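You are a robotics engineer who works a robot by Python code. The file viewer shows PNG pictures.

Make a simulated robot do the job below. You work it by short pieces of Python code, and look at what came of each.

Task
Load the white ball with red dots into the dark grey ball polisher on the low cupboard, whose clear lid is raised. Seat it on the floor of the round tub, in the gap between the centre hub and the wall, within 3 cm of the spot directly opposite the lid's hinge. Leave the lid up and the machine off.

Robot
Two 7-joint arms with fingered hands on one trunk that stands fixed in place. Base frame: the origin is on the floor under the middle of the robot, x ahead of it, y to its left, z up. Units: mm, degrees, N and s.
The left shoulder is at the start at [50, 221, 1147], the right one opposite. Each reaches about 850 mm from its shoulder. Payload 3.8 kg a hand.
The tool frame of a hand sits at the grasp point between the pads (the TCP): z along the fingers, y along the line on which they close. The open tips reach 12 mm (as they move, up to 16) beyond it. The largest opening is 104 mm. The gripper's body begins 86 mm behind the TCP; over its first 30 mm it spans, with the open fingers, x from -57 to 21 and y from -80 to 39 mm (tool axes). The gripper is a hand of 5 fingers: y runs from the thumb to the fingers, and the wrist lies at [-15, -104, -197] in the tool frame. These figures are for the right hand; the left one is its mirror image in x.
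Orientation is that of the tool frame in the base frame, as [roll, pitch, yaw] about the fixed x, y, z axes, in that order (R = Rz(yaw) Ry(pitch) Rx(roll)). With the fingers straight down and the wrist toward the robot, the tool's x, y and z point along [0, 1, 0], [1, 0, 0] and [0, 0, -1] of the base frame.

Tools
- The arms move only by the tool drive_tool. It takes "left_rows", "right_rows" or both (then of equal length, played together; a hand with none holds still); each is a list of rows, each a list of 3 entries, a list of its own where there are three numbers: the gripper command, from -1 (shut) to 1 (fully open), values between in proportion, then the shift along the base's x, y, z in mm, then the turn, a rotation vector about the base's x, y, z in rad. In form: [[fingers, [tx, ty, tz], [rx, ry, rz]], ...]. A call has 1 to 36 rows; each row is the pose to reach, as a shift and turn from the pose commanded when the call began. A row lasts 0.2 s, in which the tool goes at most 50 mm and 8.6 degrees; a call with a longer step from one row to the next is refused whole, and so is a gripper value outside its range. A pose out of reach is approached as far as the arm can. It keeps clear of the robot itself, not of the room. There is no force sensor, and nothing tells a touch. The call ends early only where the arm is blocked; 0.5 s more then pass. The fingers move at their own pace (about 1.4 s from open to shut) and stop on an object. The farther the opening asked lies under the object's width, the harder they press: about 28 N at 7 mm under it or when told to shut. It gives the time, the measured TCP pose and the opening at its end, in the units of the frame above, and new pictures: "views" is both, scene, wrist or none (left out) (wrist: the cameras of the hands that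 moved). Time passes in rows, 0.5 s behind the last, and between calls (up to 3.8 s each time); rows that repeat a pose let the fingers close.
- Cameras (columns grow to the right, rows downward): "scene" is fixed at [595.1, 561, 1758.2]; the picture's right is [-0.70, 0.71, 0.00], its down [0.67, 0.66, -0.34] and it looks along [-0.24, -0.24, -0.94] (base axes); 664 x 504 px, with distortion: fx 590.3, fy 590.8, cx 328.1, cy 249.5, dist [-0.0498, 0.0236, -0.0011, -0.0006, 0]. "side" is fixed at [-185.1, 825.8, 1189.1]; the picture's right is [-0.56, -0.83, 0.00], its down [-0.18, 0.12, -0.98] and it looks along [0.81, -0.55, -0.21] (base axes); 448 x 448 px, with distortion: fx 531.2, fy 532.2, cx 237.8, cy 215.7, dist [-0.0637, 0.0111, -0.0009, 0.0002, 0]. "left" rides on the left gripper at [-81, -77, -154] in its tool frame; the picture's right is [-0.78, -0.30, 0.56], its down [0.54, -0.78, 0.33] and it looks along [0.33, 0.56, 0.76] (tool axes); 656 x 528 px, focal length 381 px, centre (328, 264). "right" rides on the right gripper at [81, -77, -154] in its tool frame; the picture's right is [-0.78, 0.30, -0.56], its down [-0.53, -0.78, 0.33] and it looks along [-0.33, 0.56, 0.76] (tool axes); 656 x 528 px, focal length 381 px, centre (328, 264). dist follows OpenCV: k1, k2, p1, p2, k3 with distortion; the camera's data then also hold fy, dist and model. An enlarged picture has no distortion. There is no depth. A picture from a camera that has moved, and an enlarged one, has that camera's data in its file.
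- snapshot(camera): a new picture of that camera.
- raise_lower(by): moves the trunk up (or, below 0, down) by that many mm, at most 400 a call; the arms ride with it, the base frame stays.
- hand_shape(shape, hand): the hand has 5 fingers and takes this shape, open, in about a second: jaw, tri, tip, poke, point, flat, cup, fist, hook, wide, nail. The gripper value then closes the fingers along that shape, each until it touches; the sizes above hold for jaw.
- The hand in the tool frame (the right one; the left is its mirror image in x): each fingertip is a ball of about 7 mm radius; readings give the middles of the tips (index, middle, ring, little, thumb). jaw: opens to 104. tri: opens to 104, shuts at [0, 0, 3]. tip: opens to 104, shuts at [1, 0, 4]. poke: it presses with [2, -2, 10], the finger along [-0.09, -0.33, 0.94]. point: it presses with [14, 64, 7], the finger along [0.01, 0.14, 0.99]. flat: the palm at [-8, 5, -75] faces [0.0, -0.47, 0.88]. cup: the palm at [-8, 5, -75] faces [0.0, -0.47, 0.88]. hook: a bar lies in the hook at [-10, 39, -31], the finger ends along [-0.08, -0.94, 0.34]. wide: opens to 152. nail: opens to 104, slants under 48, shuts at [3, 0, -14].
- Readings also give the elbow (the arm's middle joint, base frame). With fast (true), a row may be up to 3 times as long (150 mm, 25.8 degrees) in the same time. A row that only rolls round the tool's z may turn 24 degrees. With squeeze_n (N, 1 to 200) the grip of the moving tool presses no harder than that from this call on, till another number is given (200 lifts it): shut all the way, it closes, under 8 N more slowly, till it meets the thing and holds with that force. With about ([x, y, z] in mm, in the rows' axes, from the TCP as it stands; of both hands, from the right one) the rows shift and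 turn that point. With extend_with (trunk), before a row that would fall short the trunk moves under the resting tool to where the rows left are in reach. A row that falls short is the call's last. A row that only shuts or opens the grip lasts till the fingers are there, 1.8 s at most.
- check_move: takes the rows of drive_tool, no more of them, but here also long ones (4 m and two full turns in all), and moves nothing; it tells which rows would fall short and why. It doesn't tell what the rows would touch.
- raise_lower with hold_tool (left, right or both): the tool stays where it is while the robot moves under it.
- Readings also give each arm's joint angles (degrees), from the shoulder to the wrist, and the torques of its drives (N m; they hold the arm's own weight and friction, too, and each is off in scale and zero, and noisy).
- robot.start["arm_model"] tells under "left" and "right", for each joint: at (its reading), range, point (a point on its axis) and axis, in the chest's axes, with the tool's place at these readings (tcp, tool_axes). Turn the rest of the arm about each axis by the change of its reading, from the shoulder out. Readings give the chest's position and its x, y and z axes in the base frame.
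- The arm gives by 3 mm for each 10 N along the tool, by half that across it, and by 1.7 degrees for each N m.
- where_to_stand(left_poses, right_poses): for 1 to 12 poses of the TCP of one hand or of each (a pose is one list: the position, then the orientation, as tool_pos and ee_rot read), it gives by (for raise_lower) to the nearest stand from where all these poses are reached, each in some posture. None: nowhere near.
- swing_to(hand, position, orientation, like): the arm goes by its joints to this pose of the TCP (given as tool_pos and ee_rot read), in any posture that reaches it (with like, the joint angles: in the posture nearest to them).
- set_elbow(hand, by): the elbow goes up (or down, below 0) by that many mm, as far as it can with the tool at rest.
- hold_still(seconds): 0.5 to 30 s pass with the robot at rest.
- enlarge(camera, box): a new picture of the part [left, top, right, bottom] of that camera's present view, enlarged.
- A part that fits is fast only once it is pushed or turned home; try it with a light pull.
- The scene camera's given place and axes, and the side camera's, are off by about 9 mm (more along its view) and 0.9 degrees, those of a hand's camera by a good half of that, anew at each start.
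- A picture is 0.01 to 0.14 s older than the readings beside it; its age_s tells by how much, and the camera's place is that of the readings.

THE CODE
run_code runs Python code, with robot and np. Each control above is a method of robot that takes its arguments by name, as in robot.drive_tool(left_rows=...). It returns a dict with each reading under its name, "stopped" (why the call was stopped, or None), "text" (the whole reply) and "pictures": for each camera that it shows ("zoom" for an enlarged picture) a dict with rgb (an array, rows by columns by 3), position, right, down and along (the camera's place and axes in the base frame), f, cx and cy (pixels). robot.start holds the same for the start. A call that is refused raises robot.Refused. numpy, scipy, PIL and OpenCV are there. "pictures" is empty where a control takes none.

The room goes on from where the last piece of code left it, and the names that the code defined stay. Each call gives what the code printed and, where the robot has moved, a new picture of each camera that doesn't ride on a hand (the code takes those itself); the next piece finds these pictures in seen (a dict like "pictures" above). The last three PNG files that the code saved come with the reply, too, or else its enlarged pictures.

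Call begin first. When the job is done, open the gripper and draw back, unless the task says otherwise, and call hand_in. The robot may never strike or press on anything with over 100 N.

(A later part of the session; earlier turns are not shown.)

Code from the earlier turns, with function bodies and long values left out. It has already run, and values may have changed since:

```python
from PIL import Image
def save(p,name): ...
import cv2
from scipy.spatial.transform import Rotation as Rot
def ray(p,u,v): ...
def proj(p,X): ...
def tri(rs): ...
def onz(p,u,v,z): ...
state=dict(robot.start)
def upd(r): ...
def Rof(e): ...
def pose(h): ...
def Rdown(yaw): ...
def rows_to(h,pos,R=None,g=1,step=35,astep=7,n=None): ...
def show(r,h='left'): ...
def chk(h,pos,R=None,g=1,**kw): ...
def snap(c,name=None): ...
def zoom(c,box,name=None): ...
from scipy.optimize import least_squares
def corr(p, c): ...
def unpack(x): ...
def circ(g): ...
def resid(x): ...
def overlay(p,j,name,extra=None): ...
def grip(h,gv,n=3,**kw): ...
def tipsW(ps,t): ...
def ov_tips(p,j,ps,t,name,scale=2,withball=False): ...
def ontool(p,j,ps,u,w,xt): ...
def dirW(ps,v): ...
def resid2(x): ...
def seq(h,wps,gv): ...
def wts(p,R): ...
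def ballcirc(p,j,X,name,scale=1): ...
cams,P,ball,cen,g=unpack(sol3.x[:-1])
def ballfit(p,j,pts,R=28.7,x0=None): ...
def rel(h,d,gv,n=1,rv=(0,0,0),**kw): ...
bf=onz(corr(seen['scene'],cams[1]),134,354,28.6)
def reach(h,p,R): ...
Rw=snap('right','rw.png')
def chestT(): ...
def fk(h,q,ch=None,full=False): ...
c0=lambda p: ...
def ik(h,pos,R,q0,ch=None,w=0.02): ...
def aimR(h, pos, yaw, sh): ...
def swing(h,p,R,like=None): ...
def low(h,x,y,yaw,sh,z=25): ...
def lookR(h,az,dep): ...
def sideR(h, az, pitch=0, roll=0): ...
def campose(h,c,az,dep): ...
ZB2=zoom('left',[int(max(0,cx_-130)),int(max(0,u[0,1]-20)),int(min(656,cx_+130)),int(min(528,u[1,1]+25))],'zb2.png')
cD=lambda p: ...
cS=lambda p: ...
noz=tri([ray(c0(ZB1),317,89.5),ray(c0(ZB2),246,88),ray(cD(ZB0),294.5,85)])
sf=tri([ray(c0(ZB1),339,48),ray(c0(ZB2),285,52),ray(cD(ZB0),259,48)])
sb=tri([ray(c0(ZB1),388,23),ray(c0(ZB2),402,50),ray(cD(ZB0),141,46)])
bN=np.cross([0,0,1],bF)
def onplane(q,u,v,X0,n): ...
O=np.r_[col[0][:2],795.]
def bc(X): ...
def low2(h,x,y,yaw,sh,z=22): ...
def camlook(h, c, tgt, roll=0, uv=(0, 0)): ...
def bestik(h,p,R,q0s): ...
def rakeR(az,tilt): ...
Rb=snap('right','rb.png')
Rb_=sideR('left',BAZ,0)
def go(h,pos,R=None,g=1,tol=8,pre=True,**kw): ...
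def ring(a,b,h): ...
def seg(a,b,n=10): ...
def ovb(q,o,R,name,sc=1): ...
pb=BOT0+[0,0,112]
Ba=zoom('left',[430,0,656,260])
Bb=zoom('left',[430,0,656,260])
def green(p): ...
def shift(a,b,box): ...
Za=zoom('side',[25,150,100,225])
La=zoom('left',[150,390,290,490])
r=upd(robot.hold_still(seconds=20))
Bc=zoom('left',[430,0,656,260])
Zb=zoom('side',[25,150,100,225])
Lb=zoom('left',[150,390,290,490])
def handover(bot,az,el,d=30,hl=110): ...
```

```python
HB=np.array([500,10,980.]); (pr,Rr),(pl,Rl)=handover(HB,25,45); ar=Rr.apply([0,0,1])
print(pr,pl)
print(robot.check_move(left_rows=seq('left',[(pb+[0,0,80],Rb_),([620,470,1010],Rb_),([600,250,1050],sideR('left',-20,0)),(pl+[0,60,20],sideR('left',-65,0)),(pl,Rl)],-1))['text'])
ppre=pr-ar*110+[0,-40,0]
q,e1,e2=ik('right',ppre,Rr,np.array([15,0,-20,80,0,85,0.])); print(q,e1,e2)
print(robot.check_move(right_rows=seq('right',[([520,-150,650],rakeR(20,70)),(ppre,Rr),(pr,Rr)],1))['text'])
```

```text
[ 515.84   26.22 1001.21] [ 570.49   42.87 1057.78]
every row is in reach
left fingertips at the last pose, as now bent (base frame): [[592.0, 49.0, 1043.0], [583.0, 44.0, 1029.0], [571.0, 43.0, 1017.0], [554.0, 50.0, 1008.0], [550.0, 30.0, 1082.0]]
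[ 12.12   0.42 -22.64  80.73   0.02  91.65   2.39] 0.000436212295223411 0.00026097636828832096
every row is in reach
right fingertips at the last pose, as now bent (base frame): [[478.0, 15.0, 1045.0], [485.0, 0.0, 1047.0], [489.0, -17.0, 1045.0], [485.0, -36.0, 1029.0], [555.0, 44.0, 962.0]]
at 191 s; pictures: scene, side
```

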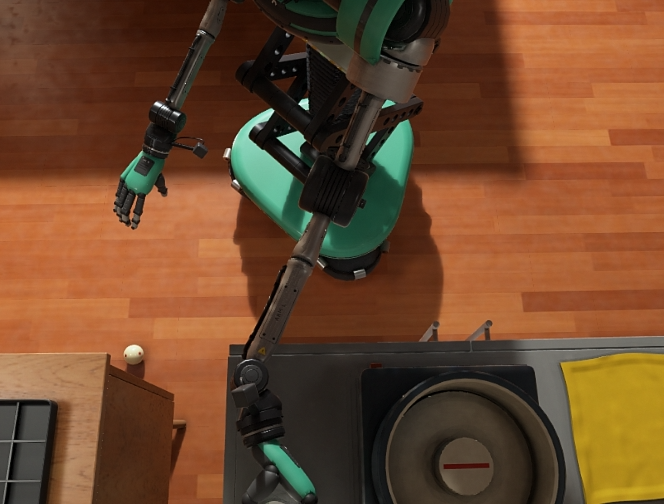

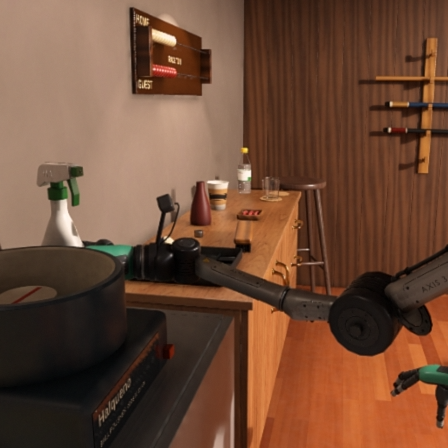

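```python
def rows_to(h,pos,R=None,g=1,step=35,astep=7,n=None,ease=True):
    p0,R0=pose(h)
    if R is None: R=R0
    d=np.array(pos,float)-p0; rv=(R*R0.inv()).as_rotvec()
    if n is None: n=max(1,int(np.ceil(1.3*max(np.linalg.norm(d)/step,np.degrees(np.linalg.norm(rv))/astep))))
    n=min(n,36); s=np.arange(1,n+1)/n
    if ease and n>2:
        a=0.22; f=np.where(s<a,s*s/(2*a),np.where(s>1-a,1-a-(1-s)**2/(2*a),s-a/2))/(1-a)
    else: f=s
    return [[g,(d*k).tolist(),(rv*k).tolist()] for k in f]
r=go('left',pb+[0,0,80],Rb_,g=-1,step=20)
r=go('left',[620,450,1010],Rb_,g=-1,step=25)
r=go('right',[520,-150,650],rakeR(20,70))
r=go('right',ppre,Rr)
r=go('left',[600,250,1050],sideR('left',-20,0),g=-1,step=25,astep=5)
print(r['left_fingertips'])
```

```text
stopped None | pos [725.7, 583.5, 986.6] rot [142.7, 89.8, 168.0] gap 37.7 
  joints [58.2, 7.5, 23.6, 62.1, -81.1, -39.9, 152.9] elbow [297.0, 271.3, 907.5] 
  torq [25.83, 6.78, -3.21, 12.7, -2.3, 1.34, 0.37]
stopped None | pos [618.9, 450.1, 1009.4] rot [-102.3, 89.5, -77.6] gap 37.6 
  joints [33.0, 12.2, 0.2, 105.4, -60.8, -70.4, 142.0] elbow [199.4, 282.3, 829.0] 
  torq [19.62, 6.64, 2.23, 10.43, -3.02, 1.91, 0.35]
stopped None | pos [520.3, -148.3, 650.5] rot [110.2, 0.2, 109.9] gap 103.9 
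  joints [1.9, 16.0, -16.8, 75.7, 4.6, 45.9, 8.2] elbow [47.9, -294.2, 800.4] 
  torq [5.65, 1.51, 1.77, 6.34, 0.15, 1.4, 0.0]
stopped None | pos [446.7, -46.5, 923.1] rot [44.9, -0.1, 115.3] gap 103.9 
  joints [18.9, 11.2, -37.2, 80.2, 14.4, 93.3, -8.7] elbow [125.9, -261.7, 798.0] 
  torq [7.51, -0.98, 1.2, 6.85, 0.04, 0.17, 0.06]
stopped None | pos [601.1, 249.8, 1051.8] rot [-100.1, 89.9, -120.1] gap 37.4 
  joints [22.8, 18.3, -6.9, 131.4, -23.0, -59.3, 122.7] elbow [149.9, 308.0, 816.8] 
  torq [15.67, 2.63, 3.54, 10.79, -1.85, 2.45, 0.35]
[[-6.0, 25.9, 4.3], [10.7, 29.8, 3.9], [27.9, 28.6, 0.4], [42.5, 28.4, -12.3], [-0.2, -33.8, 3.5]]
at 204 s; pictures: scene, side
```

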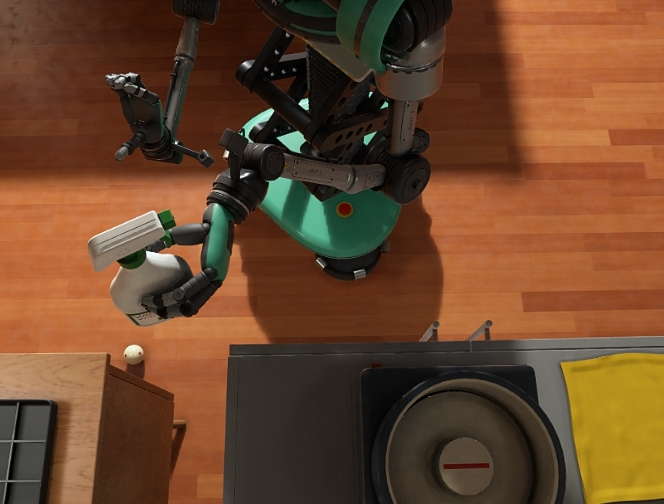

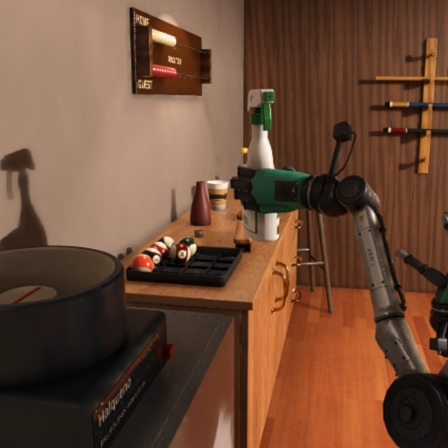

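```python
r=go('left',pl+[10,70,20],sideR('left',-60,0,-15),g=-1,step=25,astep=5)
r=go('left',pl,Rl,g=-1,step=25,astep=5)
print(r['left_fingertips'])
def botL():
    p,R=pose('left'); return p+R.apply([110,-3,-1]), R*Rot.from_matrix(np.array([[0,0,-1],[0,-1,0],[-1,0,0]]).T)
o,Rbt=botL(); print(o,Rbt.as_matrix())
HR1=snap('right'); ovb(HR1,o,Rbt,'o1.png')
HS1=zoom('scene',[0,60,300,290]); ovb(cS(HS1),o,Rbt,'o2.png')
HD1=zoom('side',[200,60,448,308]); ovb(cD(HD1),o,Rbt,'o3.png')
```

```text
stopped None | pos [578.5, 112.4, 1077.4] rot [-90.4, 75.3, -150.3] gap 37.1 
  joints [33.6, 26.2, -8.0, 129.9, 31.3, -60.1, 111.1] elbow [191.3, 346.0, 850.9] 
  torq [17.94, 2.69, 5.69, 7.81, -0.33, 2.97, 0.27]
stopped None | pos [571.5, 42.6, 1057.6] rot [-89.8, 45.0, -154.7] gap 37.0 
  joints [43.4, 15.9, -13.7, 124.5, 37.9, -81.6, 129.7] elbow [242.1, 293.5, 860.1] 
  torq [19.7, -1.36, 4.73, 7.37, 0.05, 2.67, 0.25]
[[-5.4, 27.1, 3.8], [10.7, 29.8, 3.9], [27.8, 28.7, 1.2], [42.5, 28.4, -12.3], [0.5, -33.1, 2.4]]
[498.83   9.37 981.94] [[-0.43 -0.64  0.64]
 [ 0.91 -0.3   0.3 ]
 [-0.    0.71  0.71]]
at 208 s; pictures: scene, side, o1.png, o2.png, o3.png
```

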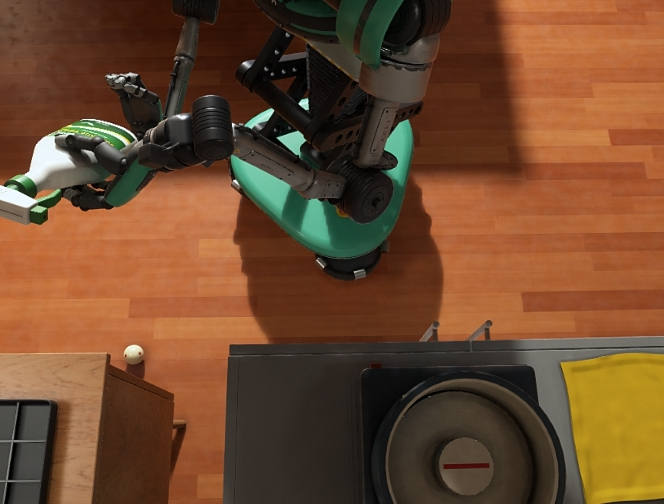

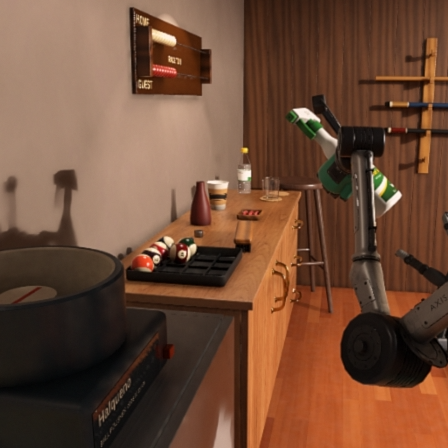

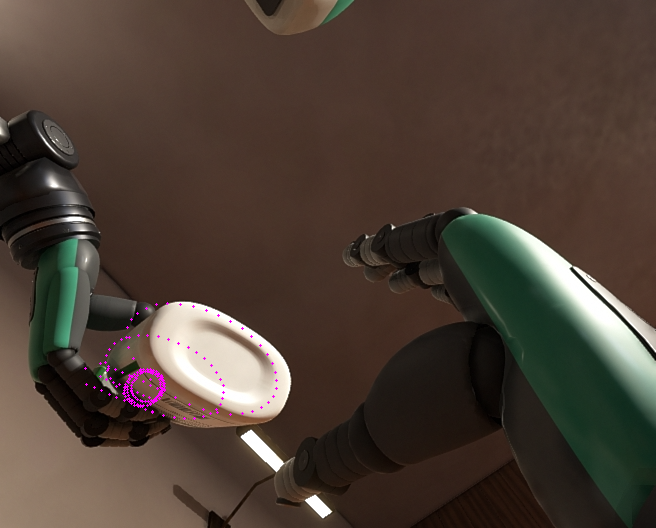

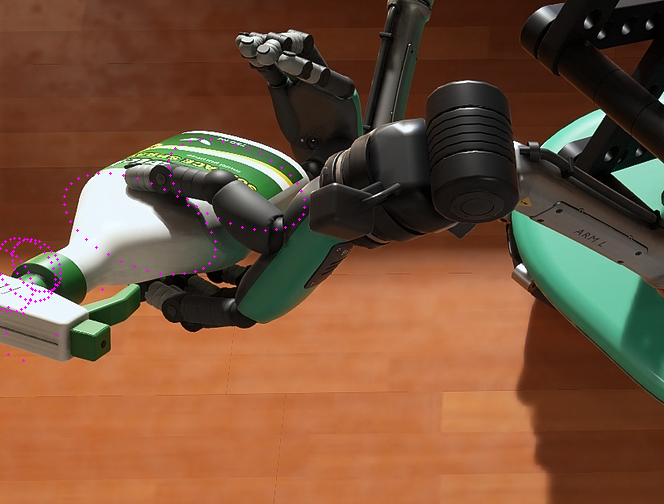

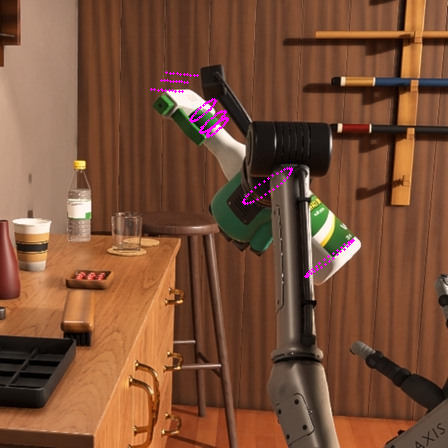

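```python
HL1=snap('left','o1.png')
HR2=zoom('right',[120,280,320,450],'o2.png')
HD2=zoom('side',[275,95,415,235],'o3.png')
HS2=zoom('scene',[0,105,165,230])
print('noz',bc(noz[0]),'750',bc(onplane(c0(ZB2),312,481,O+bN*27,bN)),'leaf',bc(onplane(c0(ZB2),337,463,O+bN*26,bN)))
```

```text
noz [ 60.   -2.8 261.5] 750 [-2.5 27.  15.9] leaf [-21.6  26.   23.5]
at 208 s; pictures: o1.png, o2.png, o3.png
```

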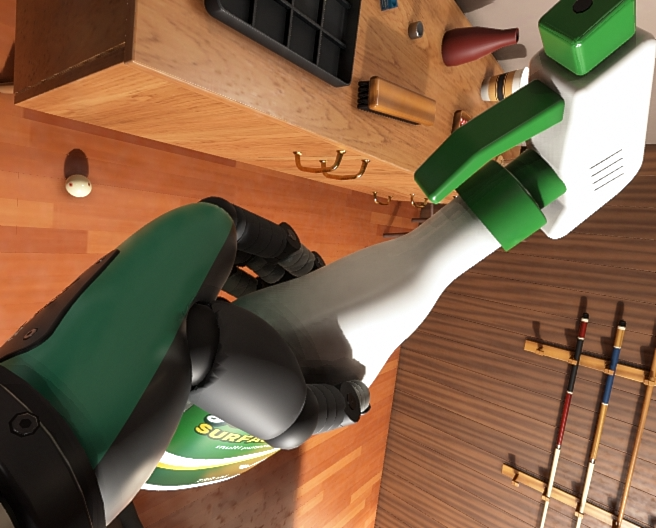

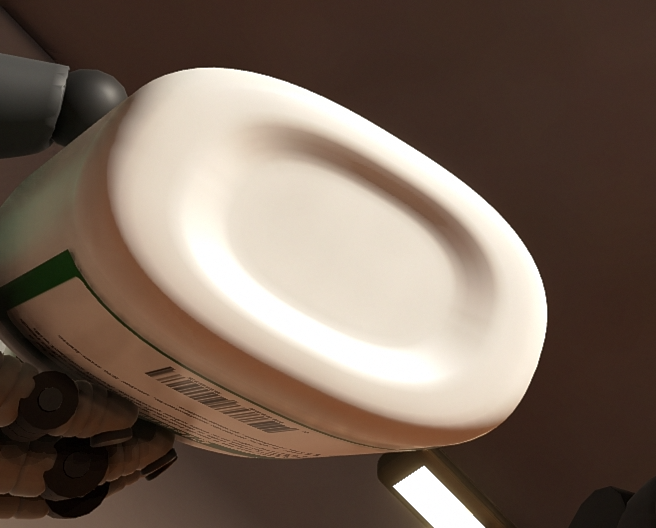

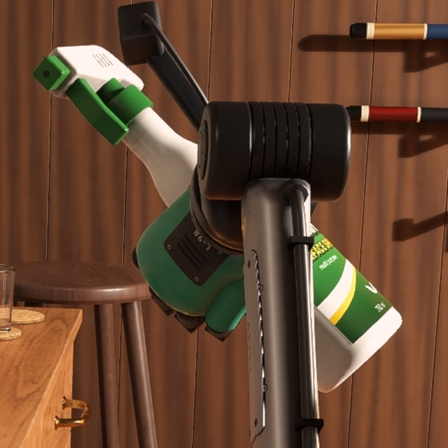

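```python
save(HS2,'o4.png')
```

```text
at 208 s; pictures: o4.png
```

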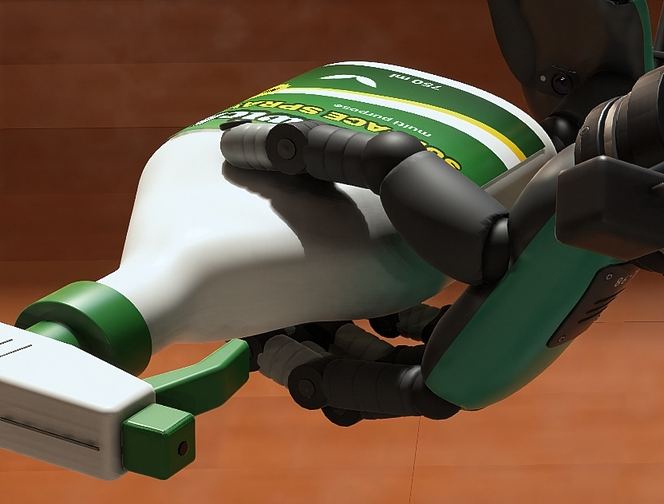

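```python
off=np.array([0,2.,0])
BF={'noz':bc(noz[0])+off,'sf':bc(sf[0])+off,'sb':bc(sb[0])+off,'trig':bc(np.array([686.1,566.94,997.24]))+off,'750':np.array([-2.5,27,15.9]),'leaf':np.array([-21.6,26,23.5]),'rec':np.array([0,0,4.])}
print(BF)
def fitbot(obs,o0,R0):
    def f(x):
        R=Rot.from_rotvec(x[3:])*R0; e=[]
        for q,k,u,v,s in obs:
            oo,d=ray(q,u,v); e+=list(np.cross(o0+x[:3]+R.apply(BF[k])-oo,d)/s)
        return np.array(e)
    s=least_squares(f,np.zeros(6)); print('res',np.round(np.linalg.norm(s.fun.reshape(-1,3),axis=1),1))
    return o0+s.x[:3],Rot.from_rotvec(s.x[3:])*R0
obs=[(c0(HL1),'noz',583,5,1),(c0(HL1),'trig',427,187,1),(c0(HL1),'750',215,478,1),
     (cS(HS2),'noz',183,448,2),(cS(HS2),'sf',100,449,2),(cS(HS2),'trig',243,360,2),(cS(HS2),'750',415,81,2),(cS(HS2),'leaf',348,80,2),
     (cD(HD2),'noz',46,73,3),(cD(HD2),'trig',118,135,3),(cD(HD2),'750',380,308,3),(cD(HD2),'leaf',371,288,3),(HR2,'rec',340,255,4)]
o1,Rb1=fitbot(obs,o,Rbt); print(o1-o,np.degrees((Rbt.inv()*Rb1).as_rotvec()))
p,R=pose('left'); print('in left tool',R.inv().apply(o1-p))
RT=zoom('right',[255,220,455,520]); cams=np.vstack([cams[:3],np.zeros(6)]); ov_tips(RT,3,pose('right'),state['right_fingertips'],'o1.png',1)
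ovb(HR2,o1,Rb1,'o2.png')
```

```text
{'noz': array([ 60. ,  -0.8, 261.5]), 'sf': array([ 42. ,  -0.8, 274.4]), 'sb': array([-24.3,  -0.8, 270.1]), 'trig': array([ 42. ,  -0.3, 202.2]), '750': array([-2.5, 27. , 15.9]), 'leaf': array([-21.6,  26. ,  23.5]), 'rec': array([0., 0., 4.])}
res [1.8 0.6 1.7 0.3 1.  0.8 1.9 1.2 0.2 1.2 1.  2.5 1.5]
[-8.12 -9.99 -4.73] [3.33 4.23 2.96]
in left tool [121.55  -7.85   4.58]
at 208 s; pictures: o1.png, o2.png
```

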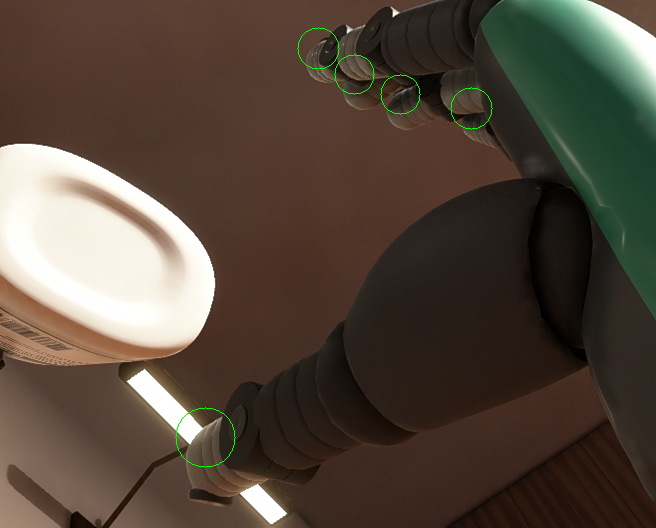

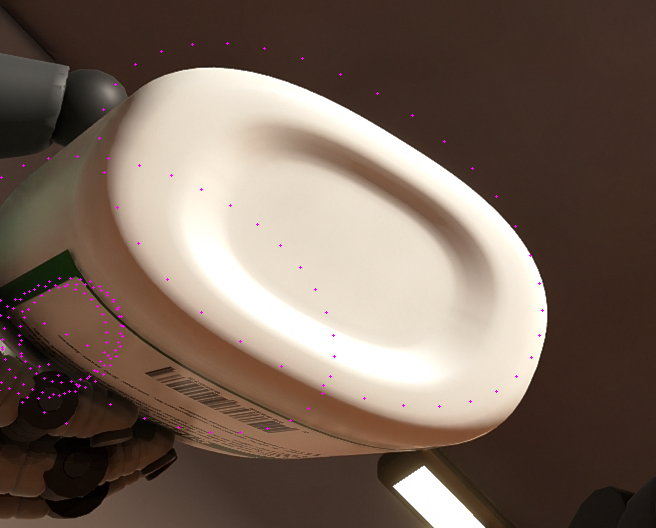

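```python
WR=tipsW(pose('right'),state['right_fingertips']); psr=pose('right')
kn=[(325,63,WR[0],[0,-.4,.9]),(364,90,WR[1],[0,-.5,.85]),(408,109,WR[2],[0,-.5,.85]),(214,470,WR[4],[0,-.3,1])]
def fr(c):
    e=[]
    for u,v,X,dv in kn:
        oo,d=ray(corr(RT,c),u,v); e+=list(np.cross(X+1.6*dirW(psr,dv)-oo,d)/1.2)
    oo,d=ray(corr(HR2,c),340,255); e+=list(np.cross(o1+Rb1.apply(BF['rec'])-oo,d)/4)
    for q,uv in ((Rb,(226,286)),(Rw,(257,257.5))):
        oo,d=ray(corr(q,c),*uv); e+=list(np.cross(bf-oo,d)/8)
    return np.r_[e,c[:3]/3.5,c[3:]/.35]
s=least_squares(fr,np.zeros(6)); cams[3]=s.x; print(s.x,np.round(s.fun,1))
cR=lambda p:corr(p,cams[3])
Rr2=Rb1*Rot.from_matrix(np.eye(3))   # right tool axes = bottle axes (x to nozzle, z to head)
print(np.degrees((Rr.inv()*Rr2).as_rotvec()))
pr2=o1+Rr2.apply([8,0,28]); ar=Rr2.apply([0,0,1]); print(pr2)
r=go('right',pr2-ar*90,Rr2,step=25)
r=go('right',pr2-ar*50,Rr2,step=15)
HR3=snap('right'); ovb(cR(HR3),o1,Rb1,'o1.png')
HD3=zoom('side',[328,130,448,250]); ov_tips(HD3,2,pose('right'),state['right_fingertips'],'o2.png')
HS3=zoom('scene',[30,70,200,200],'o3.png')
```

```text
[-2.74 -2.66  3.84  0.41 -0.15  0.14] [-0.1 -0.2 -0.   0.5 -0.1 -0.2 -0.2 -0.3 -0.1  0.1  0.6  0.  -0.6  0.2
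  0.3 -0.6  0.  -0.6 -0.7  1.1 -0.4 -0.8 -0.8  1.1  1.2 -0.4  0.4]
[3.34 4.45 2.97]
[504.61  17.08 995.68]
stopped None | pos [445.4, -18.9, 936.4] rot [48.2, 1.0, 120.0] gap 103.9 
  joints [19.0, 11.7, -39.4, 84.2, 13.8, 86.6, -7.1] elbow [128.6, -262.0, 800.8] 
  torq [7.44, -1.81, 1.31, 6.54, -0.08, 0.34, 0.03]
stopped None | pos [473.9, -2.4, 962.5] rot [48.2, 1.1, 120.5] gap 103.9 
  joints [23.7, 8.8, -39.2, 82.5, 14.2, 82.8, -6.4] elbow [151.6, -246.1, 805.3] 
  torq [8.82, -2.94, 1.71, 6.67, 0.0, 0.23, 0.03]
at 210 s; pictures: scene, side, o1.png, o2.png, o3.png
```

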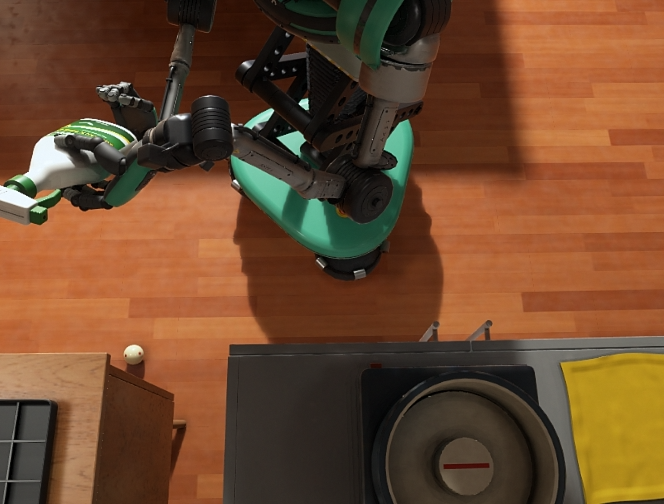

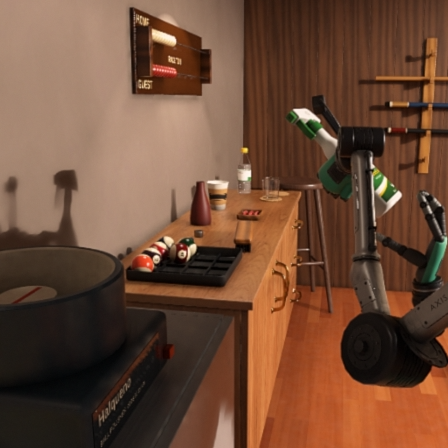

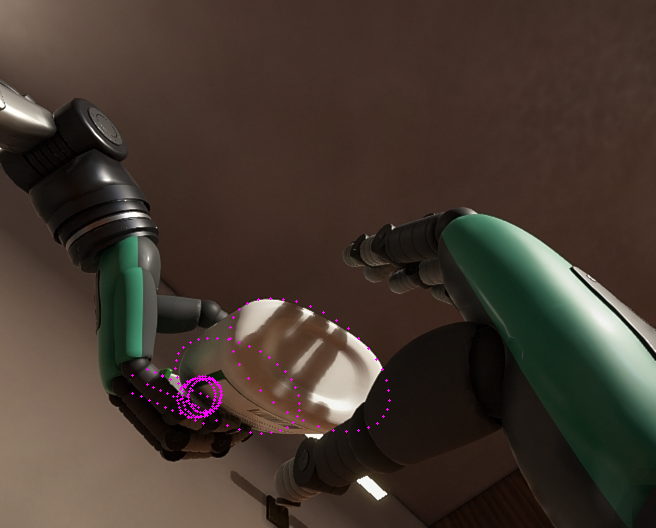

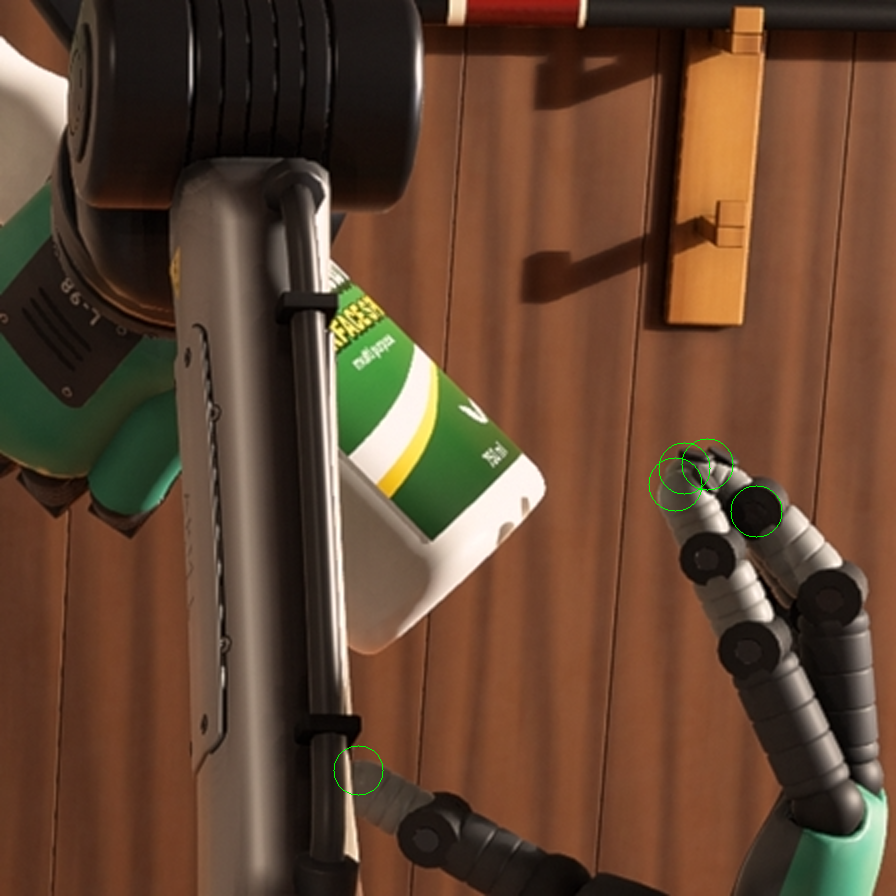

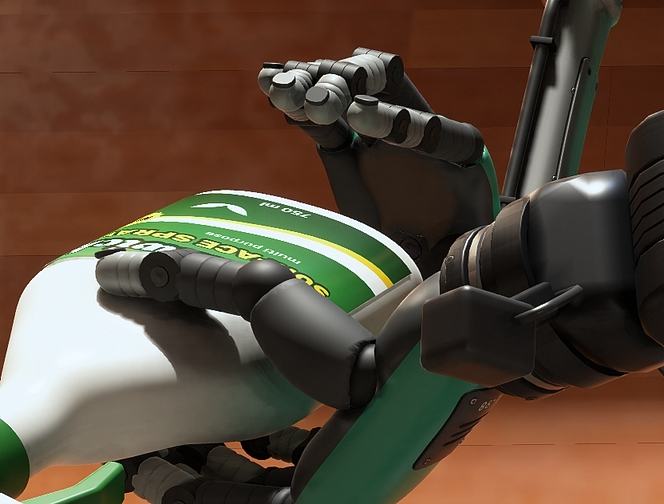

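```python
pr3=pr2+Rr2.apply([2,-1.5,0])
r=go('right',pr3,Rr2,step=15)
grip('right',0.35,n=1,squeeze_n=6)
r=grip('right',-1,n=3,squeeze_n=6); show(r,'right'); print(r['left_fingertips'],r['left_finger_gap'])
HR4=snap('right'); ovb(cR(HR4),o1,Rb1,'o1.png')
HD4=zoom('side',[328,130,448,250]); ov_tips(HD4,2,pose('right'),state['right_fingertips'],'o2.png')
HS4=zoom('scene',[30,70,200,200],'o3.png')
```

```text
stopped None | pos [503.4, 19.2, 995.0] rot [48.7, 0.6, 120.4] gap 103.9 
  joints [28.8, 5.0, -38.7, 80.5, 14.7, 77.6, -6.5] elbow [175.4, -227.5, 814.7] 
  torq [9.83, -3.63, 1.29, 6.59, -0.06, 0.27, 0.01]
grip 0.35 gap 69.9 [[6.8, 41.5, 4.4], [-11.3, 41.6, 4.6], [-26.9, 42.4, 0.2], [-42.3, 43.4, -12.6], [0.8, -41.1, 3.0]] None
grip -1 gap 52.2 [[5.8, 31.2, 3.7], [-11.5, 32.4, 4.5], [-28.0, 32.5, -0.2], [-43.8, 30.2, -12.6], [-0.5, -36.2, 2.7]] None
stopped None | pos [503.2, 19.2, 994.8] rot [48.9, 0.7, 120.6] gap 52.2 
  joints [28.8, 5.0, -38.7, 80.6, 14.7, 77.6, -6.5] elbow [175.4, -227.5, 814.7] 
  torq [9.83, -3.9, 1.04, 6.33, -0.04, 0.22, 0.1]
[[-6.0, 26.0, 3.9], [10.9, 30.3, 3.5], [27.3, 30.0, 0.5], [41.8, 28.9, -11.4], [1.0, -32.5, 3.1]] 37.6
at 215 s; pictures: scene, side, o1.png, o2.png, o3.png
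```

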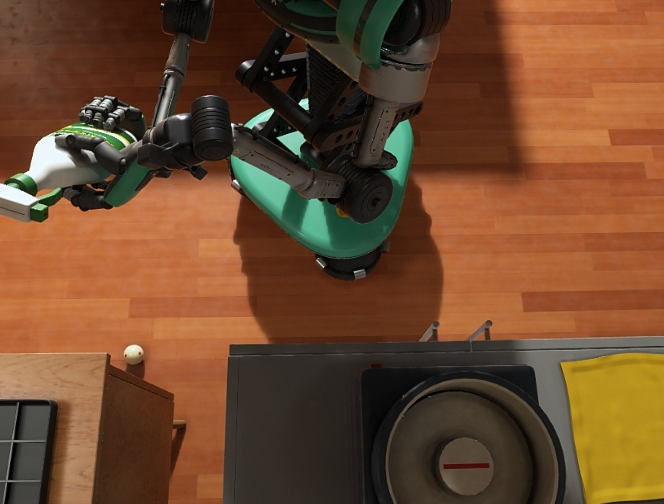

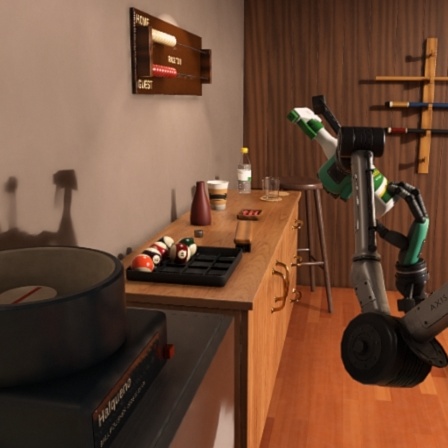

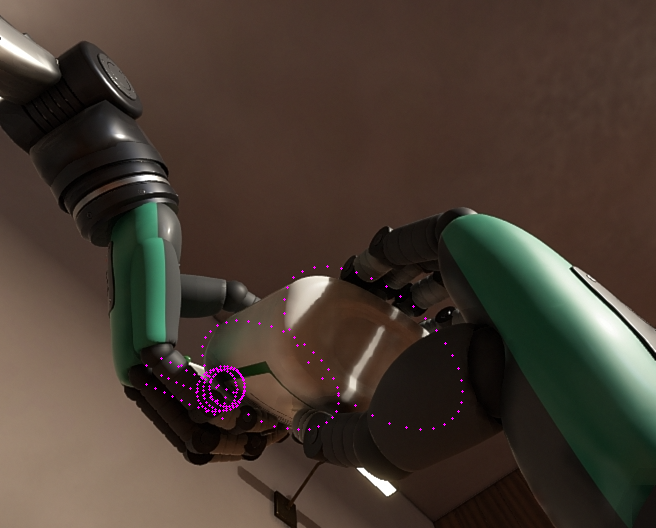

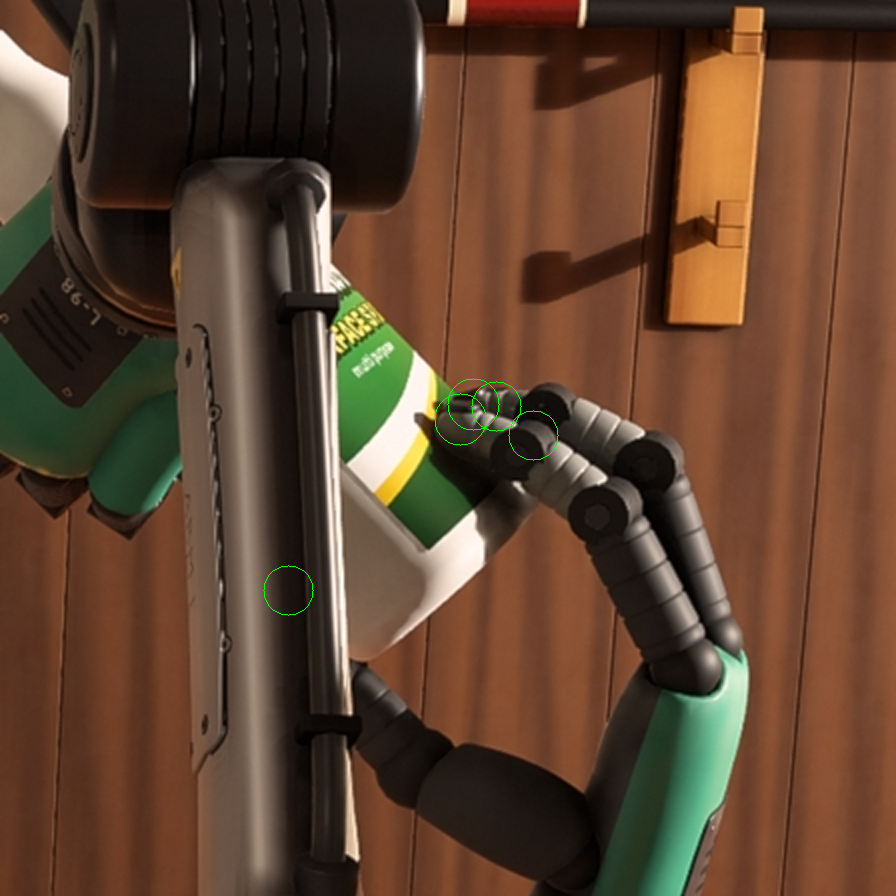

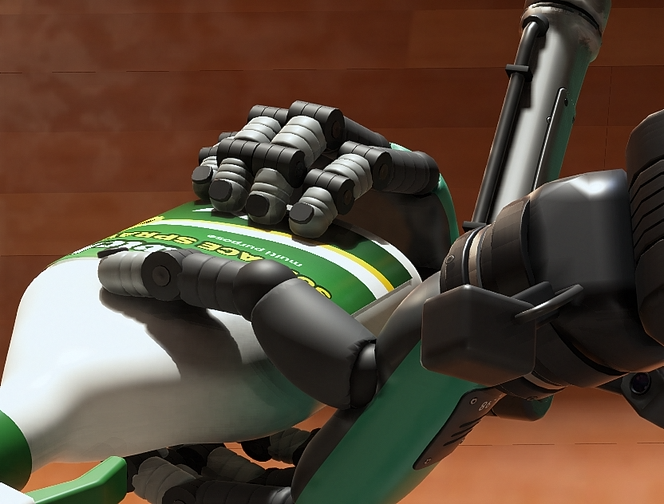

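```python
grip('right',-1,n=2,squeeze_n=14)
grip('right',-1,n=3,squeeze_n=200)
Xa=snap('left'); Da=zoom('side',[275,95,448,268])
grip('left',-1,n=2,squeeze_n=8)
r=grip('left',0.3,n=2); print(r['right_fingertips'],r['right_finger_gap']); show(r,'right')
Xb=snap('left'); Db=zoom('side',[275,95,448,268])
Image.fromarray(np.hstack([Xa['rgb'],Xb['rgb']])).save('o1.png'); Image.fromarray(np.hstack([Da['rgb'],Db['rgb']])).save('o2.png')
```

```text
grip -1 gap 50.0 [[5.8, 31.2, 3.7], [-10.8, 32.4, 4.7], [-27.4, 31.0, 0.2], [-43.5, 28.7, -12.0], [-0.5, -36.2, 2.7]] None
grip -1 gap 44.6 [[6.6, 30.2, 3.3], [-10.8, 32.4, 4.7], [-28.1, 31.0, -0.5], [-43.5, 28.7, -12.0], [1.3, -35.1, 2.9]] None
grip -1 gap 42.3 [[-6.2, 27.4, 4.2], [10.9, 30.3, 3.5], [26.7, 30.7, -0.5], [42.5, 28.6, -12.3], [0.1, -32.4, 3.0]] None
grip 0.3 gap 68.2 [[-5.9, 41.2, 3.9], [11.6, 40.5, 4.1], [27.2, 40.3, 0.0], [42.8, 42.9, -13.0], [0.4, -42.0, 2.2]] None
[[4.2, 29.3, 3.2], [-11.2, 29.7, 4.0], [-28.2, 29.9, -0.2], [-42.8, 26.6, -12.1], [1.8, -36.4, 2.7]] 43.6
stopped None | pos [503.0, 18.3, 993.7] rot [49.3, 0.7, 120.1] gap 43.6 
  joints [28.3, 5.1, -38.6, 80.9, 14.7, 77.2, -7.0] elbow [173.0, -230.2, 811.2] 
  torq [14.01, -5.82, 2.4, 10.13, -0.08, 1.44, 0.07]
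at 219 s; pictures: scene, side, o1.png, o2.png
```

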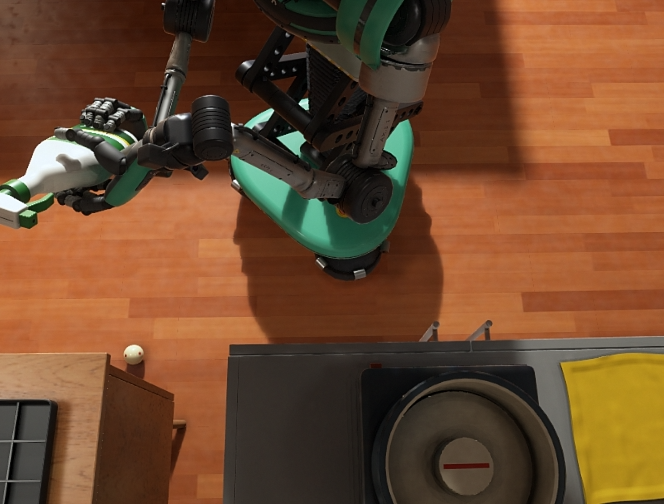

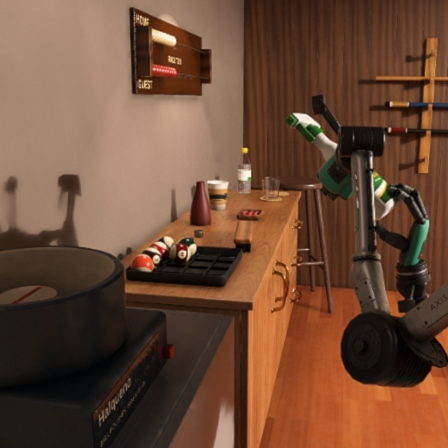

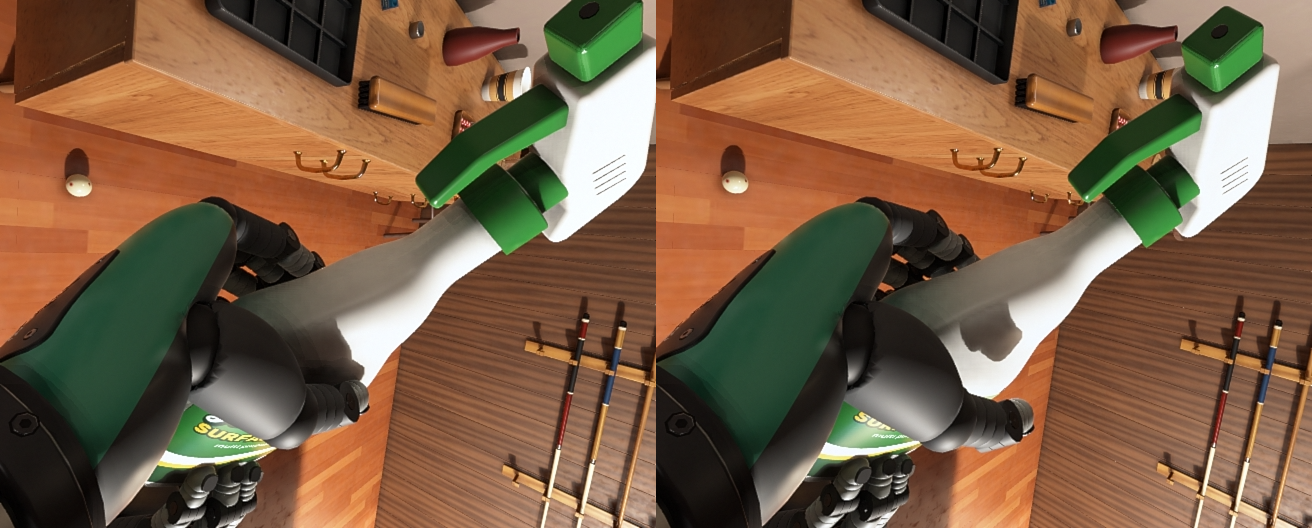

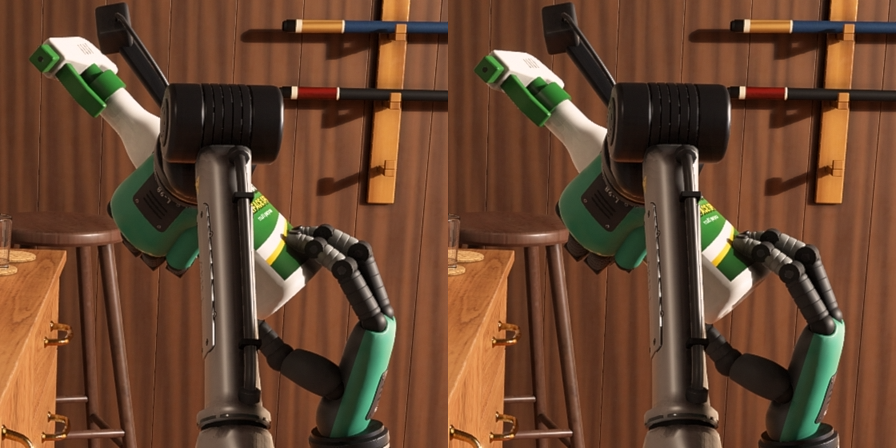

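```python
r=grip('left',0.65,n=2); print(r['right_fingertips'],r['right_finger_gap']); show(r,'right'); show(r)
Xc=snap('left'); Dc_=zoom('side',[275,95,448,268])
r=upd(robot.hold_still(seconds=5))
Xd=snap('left'); Dd=zoom('side',[275,95,448,268]); print(r['right_fingertips'],r['right_finger_gap'])
Image.fromarray(np.hstack([Xc['rgb'],Xd['rgb']])).save('o1.png'); Image.fromarray(np.hstack([Dc_['rgb'],Dd['rgb']])).save('o2.png')
```

```text
grip 0.65 gap 85.6 [[-6.2, 49.1, 3.9], [11.4, 50.3, 4.6], [27.2, 50.0, 0.1], [41.8, 48.9, -14.8], [-0.5, -51.0, 3.5]] None
[[4.2, 29.3, 3.2], [-11.2, 29.7, 4.0], [-28.2, 29.9, -0.2], [-42.8, 26.6, -12.1], [-0.3, -35.8, 3.5]] 43.5
stopped None | pos [502.9, 18.3, 993.8] rot [49.3, 0.6, 120.1] gap 43.5 
  joints [28.3, 5.1, -38.6, 80.9, 14.7, 77.2, -7.0] elbow [173.0, -230.2, 811.2] 
  torq [13.72, -5.1, 2.25, 10.06, -0.08, 1.5, 0.05]
stopped None | pos [570.1, 42.2, 1057.0] rot [-89.8, 44.7, -154.7] gap 85.6 
  joints [43.5, 15.9, -13.7, 124.4, 38.1, -81.9, 129.8] elbow [241.8, 294.9, 859.7] 
  torq [14.64, 0.03, 3.3, 4.86, -0.16, 1.12, -0.06]
[[4.2, 29.3, 3.2], [-11.2, 29.7, 4.0], [-28.2, 29.9, -0.2], [-42.8, 26.6, -12.1], [-0.3, -35.8, 3.5]] 43.6
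at 225 s; pictures: scene, side, o1.png, o2.png
```

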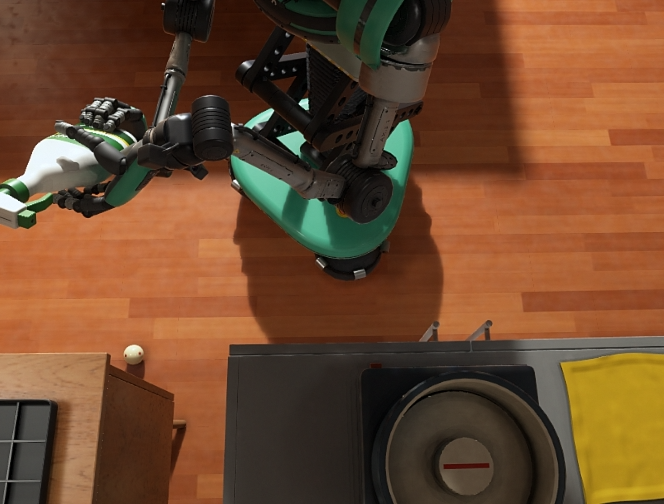

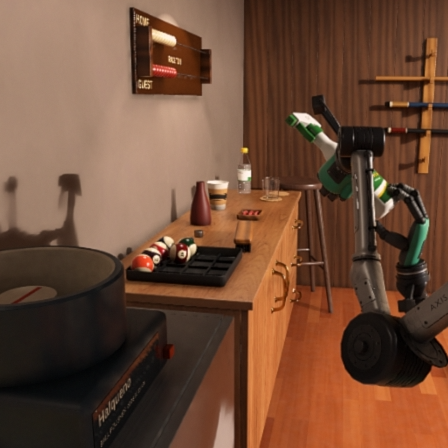

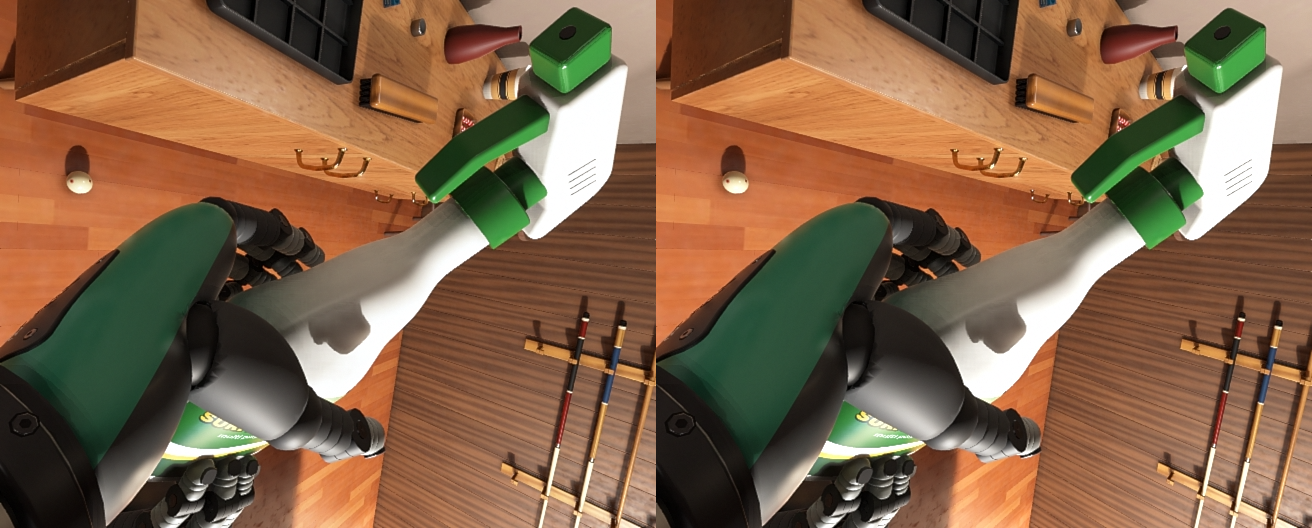

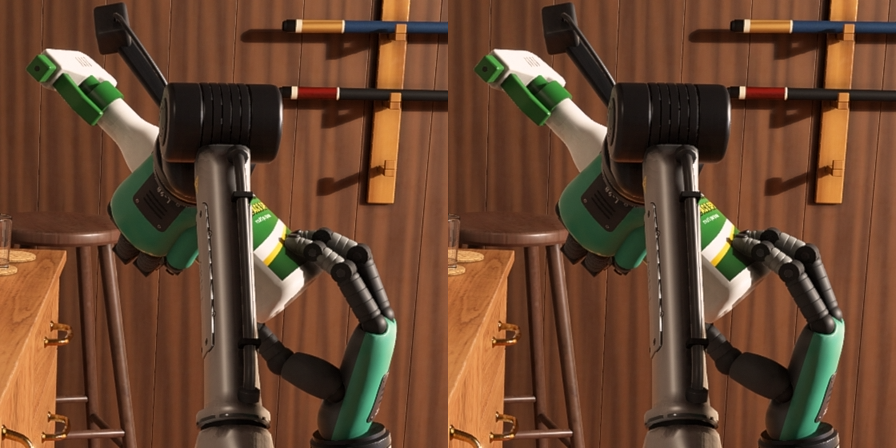

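```python
def easef(n,a=0.22):
    s=np.arange(1,n+1)/n
    return np.where(s<a,s*s/(2*a),np.where(s>1-a,1-a-(1-s)**2/(2*a),s-a/2))/(1-a) if n>2 else s
def both(rv,piv,sh,gl,gr,n,check=True):
    rows={}
    for h,gv in (('left',gl),('right',gr)):
        p=pose(h)[0]; rows[h+'_rows']=[[gv,(Rot.from_rotvec(rv*k).apply(p-piv)+piv+np.array(sh)*k-p).tolist(),(rv*k).tolist()] for k in easef(n)]
    t=robot.check_move(**rows)['text'].split('\n')[0]
    if 'every row' not in t: raise RuntimeError(t)
    r=upd(robot.drive_tool(**rows)); show(r); show(r,'right'); print(r['right_fingertips'],r['right_finger_gap']); return r
xr=pose('right')[1].apply([1,0,0]); xr[2]=0; xr/=np.linalg.norm(xr)
r=both(xr*np.radians(42),pose('right')[0],[0,0,-20],0.65,-1,12)
Xe=snap('left')
r=upd(robot.hold_still(seconds=4)); Xf=snap('left'); print(r['right_fingertips'],r['right_finger_gap'])
Image.fromarray(np.hstack([Xe['rgb'],Xf['rgb']])).save('o1.png')
```

```text
stopped None | pos [590.6, 54.8, 975.0] rot [-86.4, 3.2, -153.2] gap 85.6 
  joints [41.7, 12.1, -6.6, 108.5, 57.5, -89.7, 145.4] elbow [237.6, 280.0, 851.0] 
  torq [15.29, 0.42, 2.73, 6.37, 0.59, 0.94, -0.02]
stopped None | pos [502.7, 20.9, 973.0] rot [91.7, 0.1, 121.1] gap 43.0 
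  joints [8.6, 15.1, -31.2, 119.9, 26.0, 17.6, -17.2] elbow [73.8, -283.3, 797.8] 
  torq [9.99, -3.86, 1.7, 11.34, -0.34, 3.32, 0.02]
[[4.2, 29.3, 3.2], [-11.2, 29.7, 4.0], [-28.2, 29.9, -0.2], [-42.8, 26.6, -12.1], [-0.3, -35.8, 3.5]] 43.0
[[5.3, 27.9, 4.4], [-11.2, 29.7, 4.0], [-28.1, 28.7, 0.3], [-42.8, 26.6, -12.1], [0.7, -37.5, 3.1]] 43.0
at 232 s; pictures: scene, side, o1.png
```

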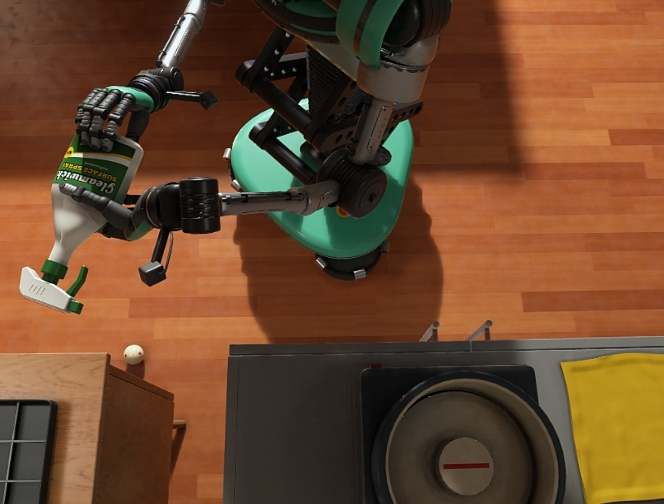

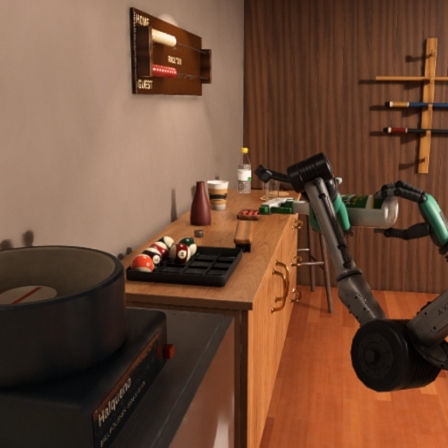

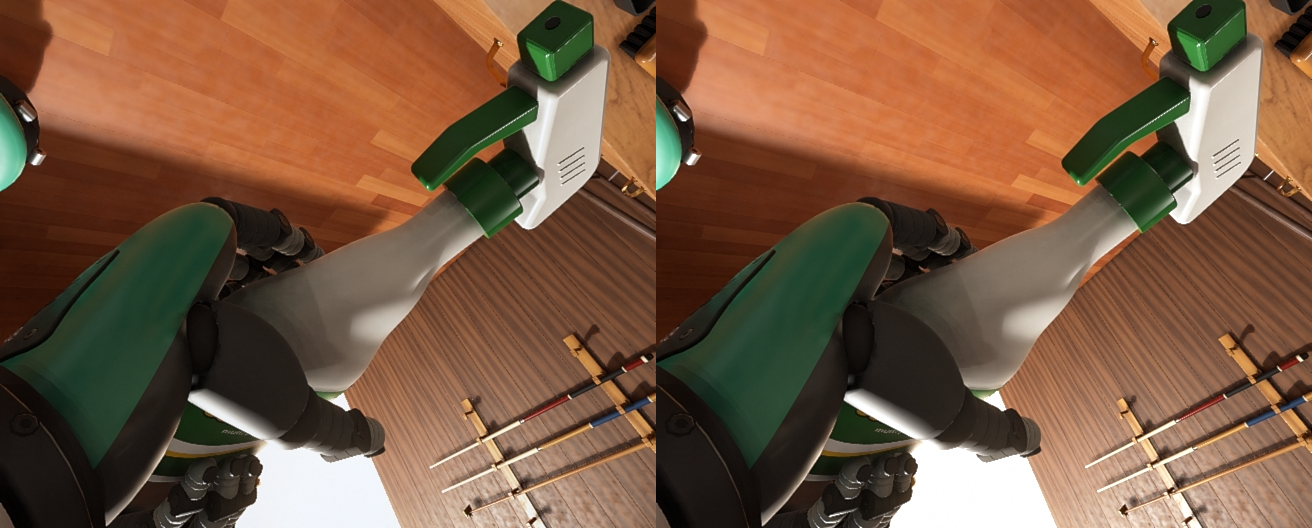

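```python
for ang in (55,45,35):
    try:
        r=both(xr*np.radians(ang),pose('right')[0],[-10,-10,-40],0.65,-1,12); print('ang',ang); break
    except RuntimeError as e: print(ang,e)
Xg=snap('left')
r=upd(robot.hold_still(seconds=2)); Xh=snap('left'); print(r['right_fingertips'],r['right_finger_gap'])
Image.fromarray(np.hstack([Xg['rgb'],Xh['rgb']])).save('o1.png')
```

```text
stopped None | pos [546.5, 22.1, 856.5] rot [-82.4, -51.7, -154.9] gap 85.6 
  joints [31.1, 11.9, -7.7, 94.4, 84.5, -87.4, 168.8] elbow [190.3, 275.7, 822.4] 
  torq [14.81, 0.26, 2.27, 7.08, 1.34, 0.48, 0.08]
stopped None | pos [495.1, 9.5, 930.9] rot [146.4, -0.6, 120.8] gap 42.8 
  joints [22.9, 8.0, -27.4, 135.7, 9.0, -69.9, 7.1] elbow [147.6, -248.7, 806.6] 
  torq [12.08, -4.55, 2.0, 9.25, -0.15, 3.24, 0.09]
[[5.3, 27.9, 4.4], [-9.3, 30.0, 4.2], [-28.1, 28.7, 0.3], [-42.8, 26.6, -12.1], [0.7, -37.5, 3.1]] 42.8
ang 55
[[5.3, 27.9, 4.4], [-9.3, 30.0, 4.2], [-28.1, 28.7, 0.3], [-42.8, 26.6, -12.1], [0.3, -37.0, 3.0]] 42.5
at 237 s; pictures: scene, side, o1.png
```

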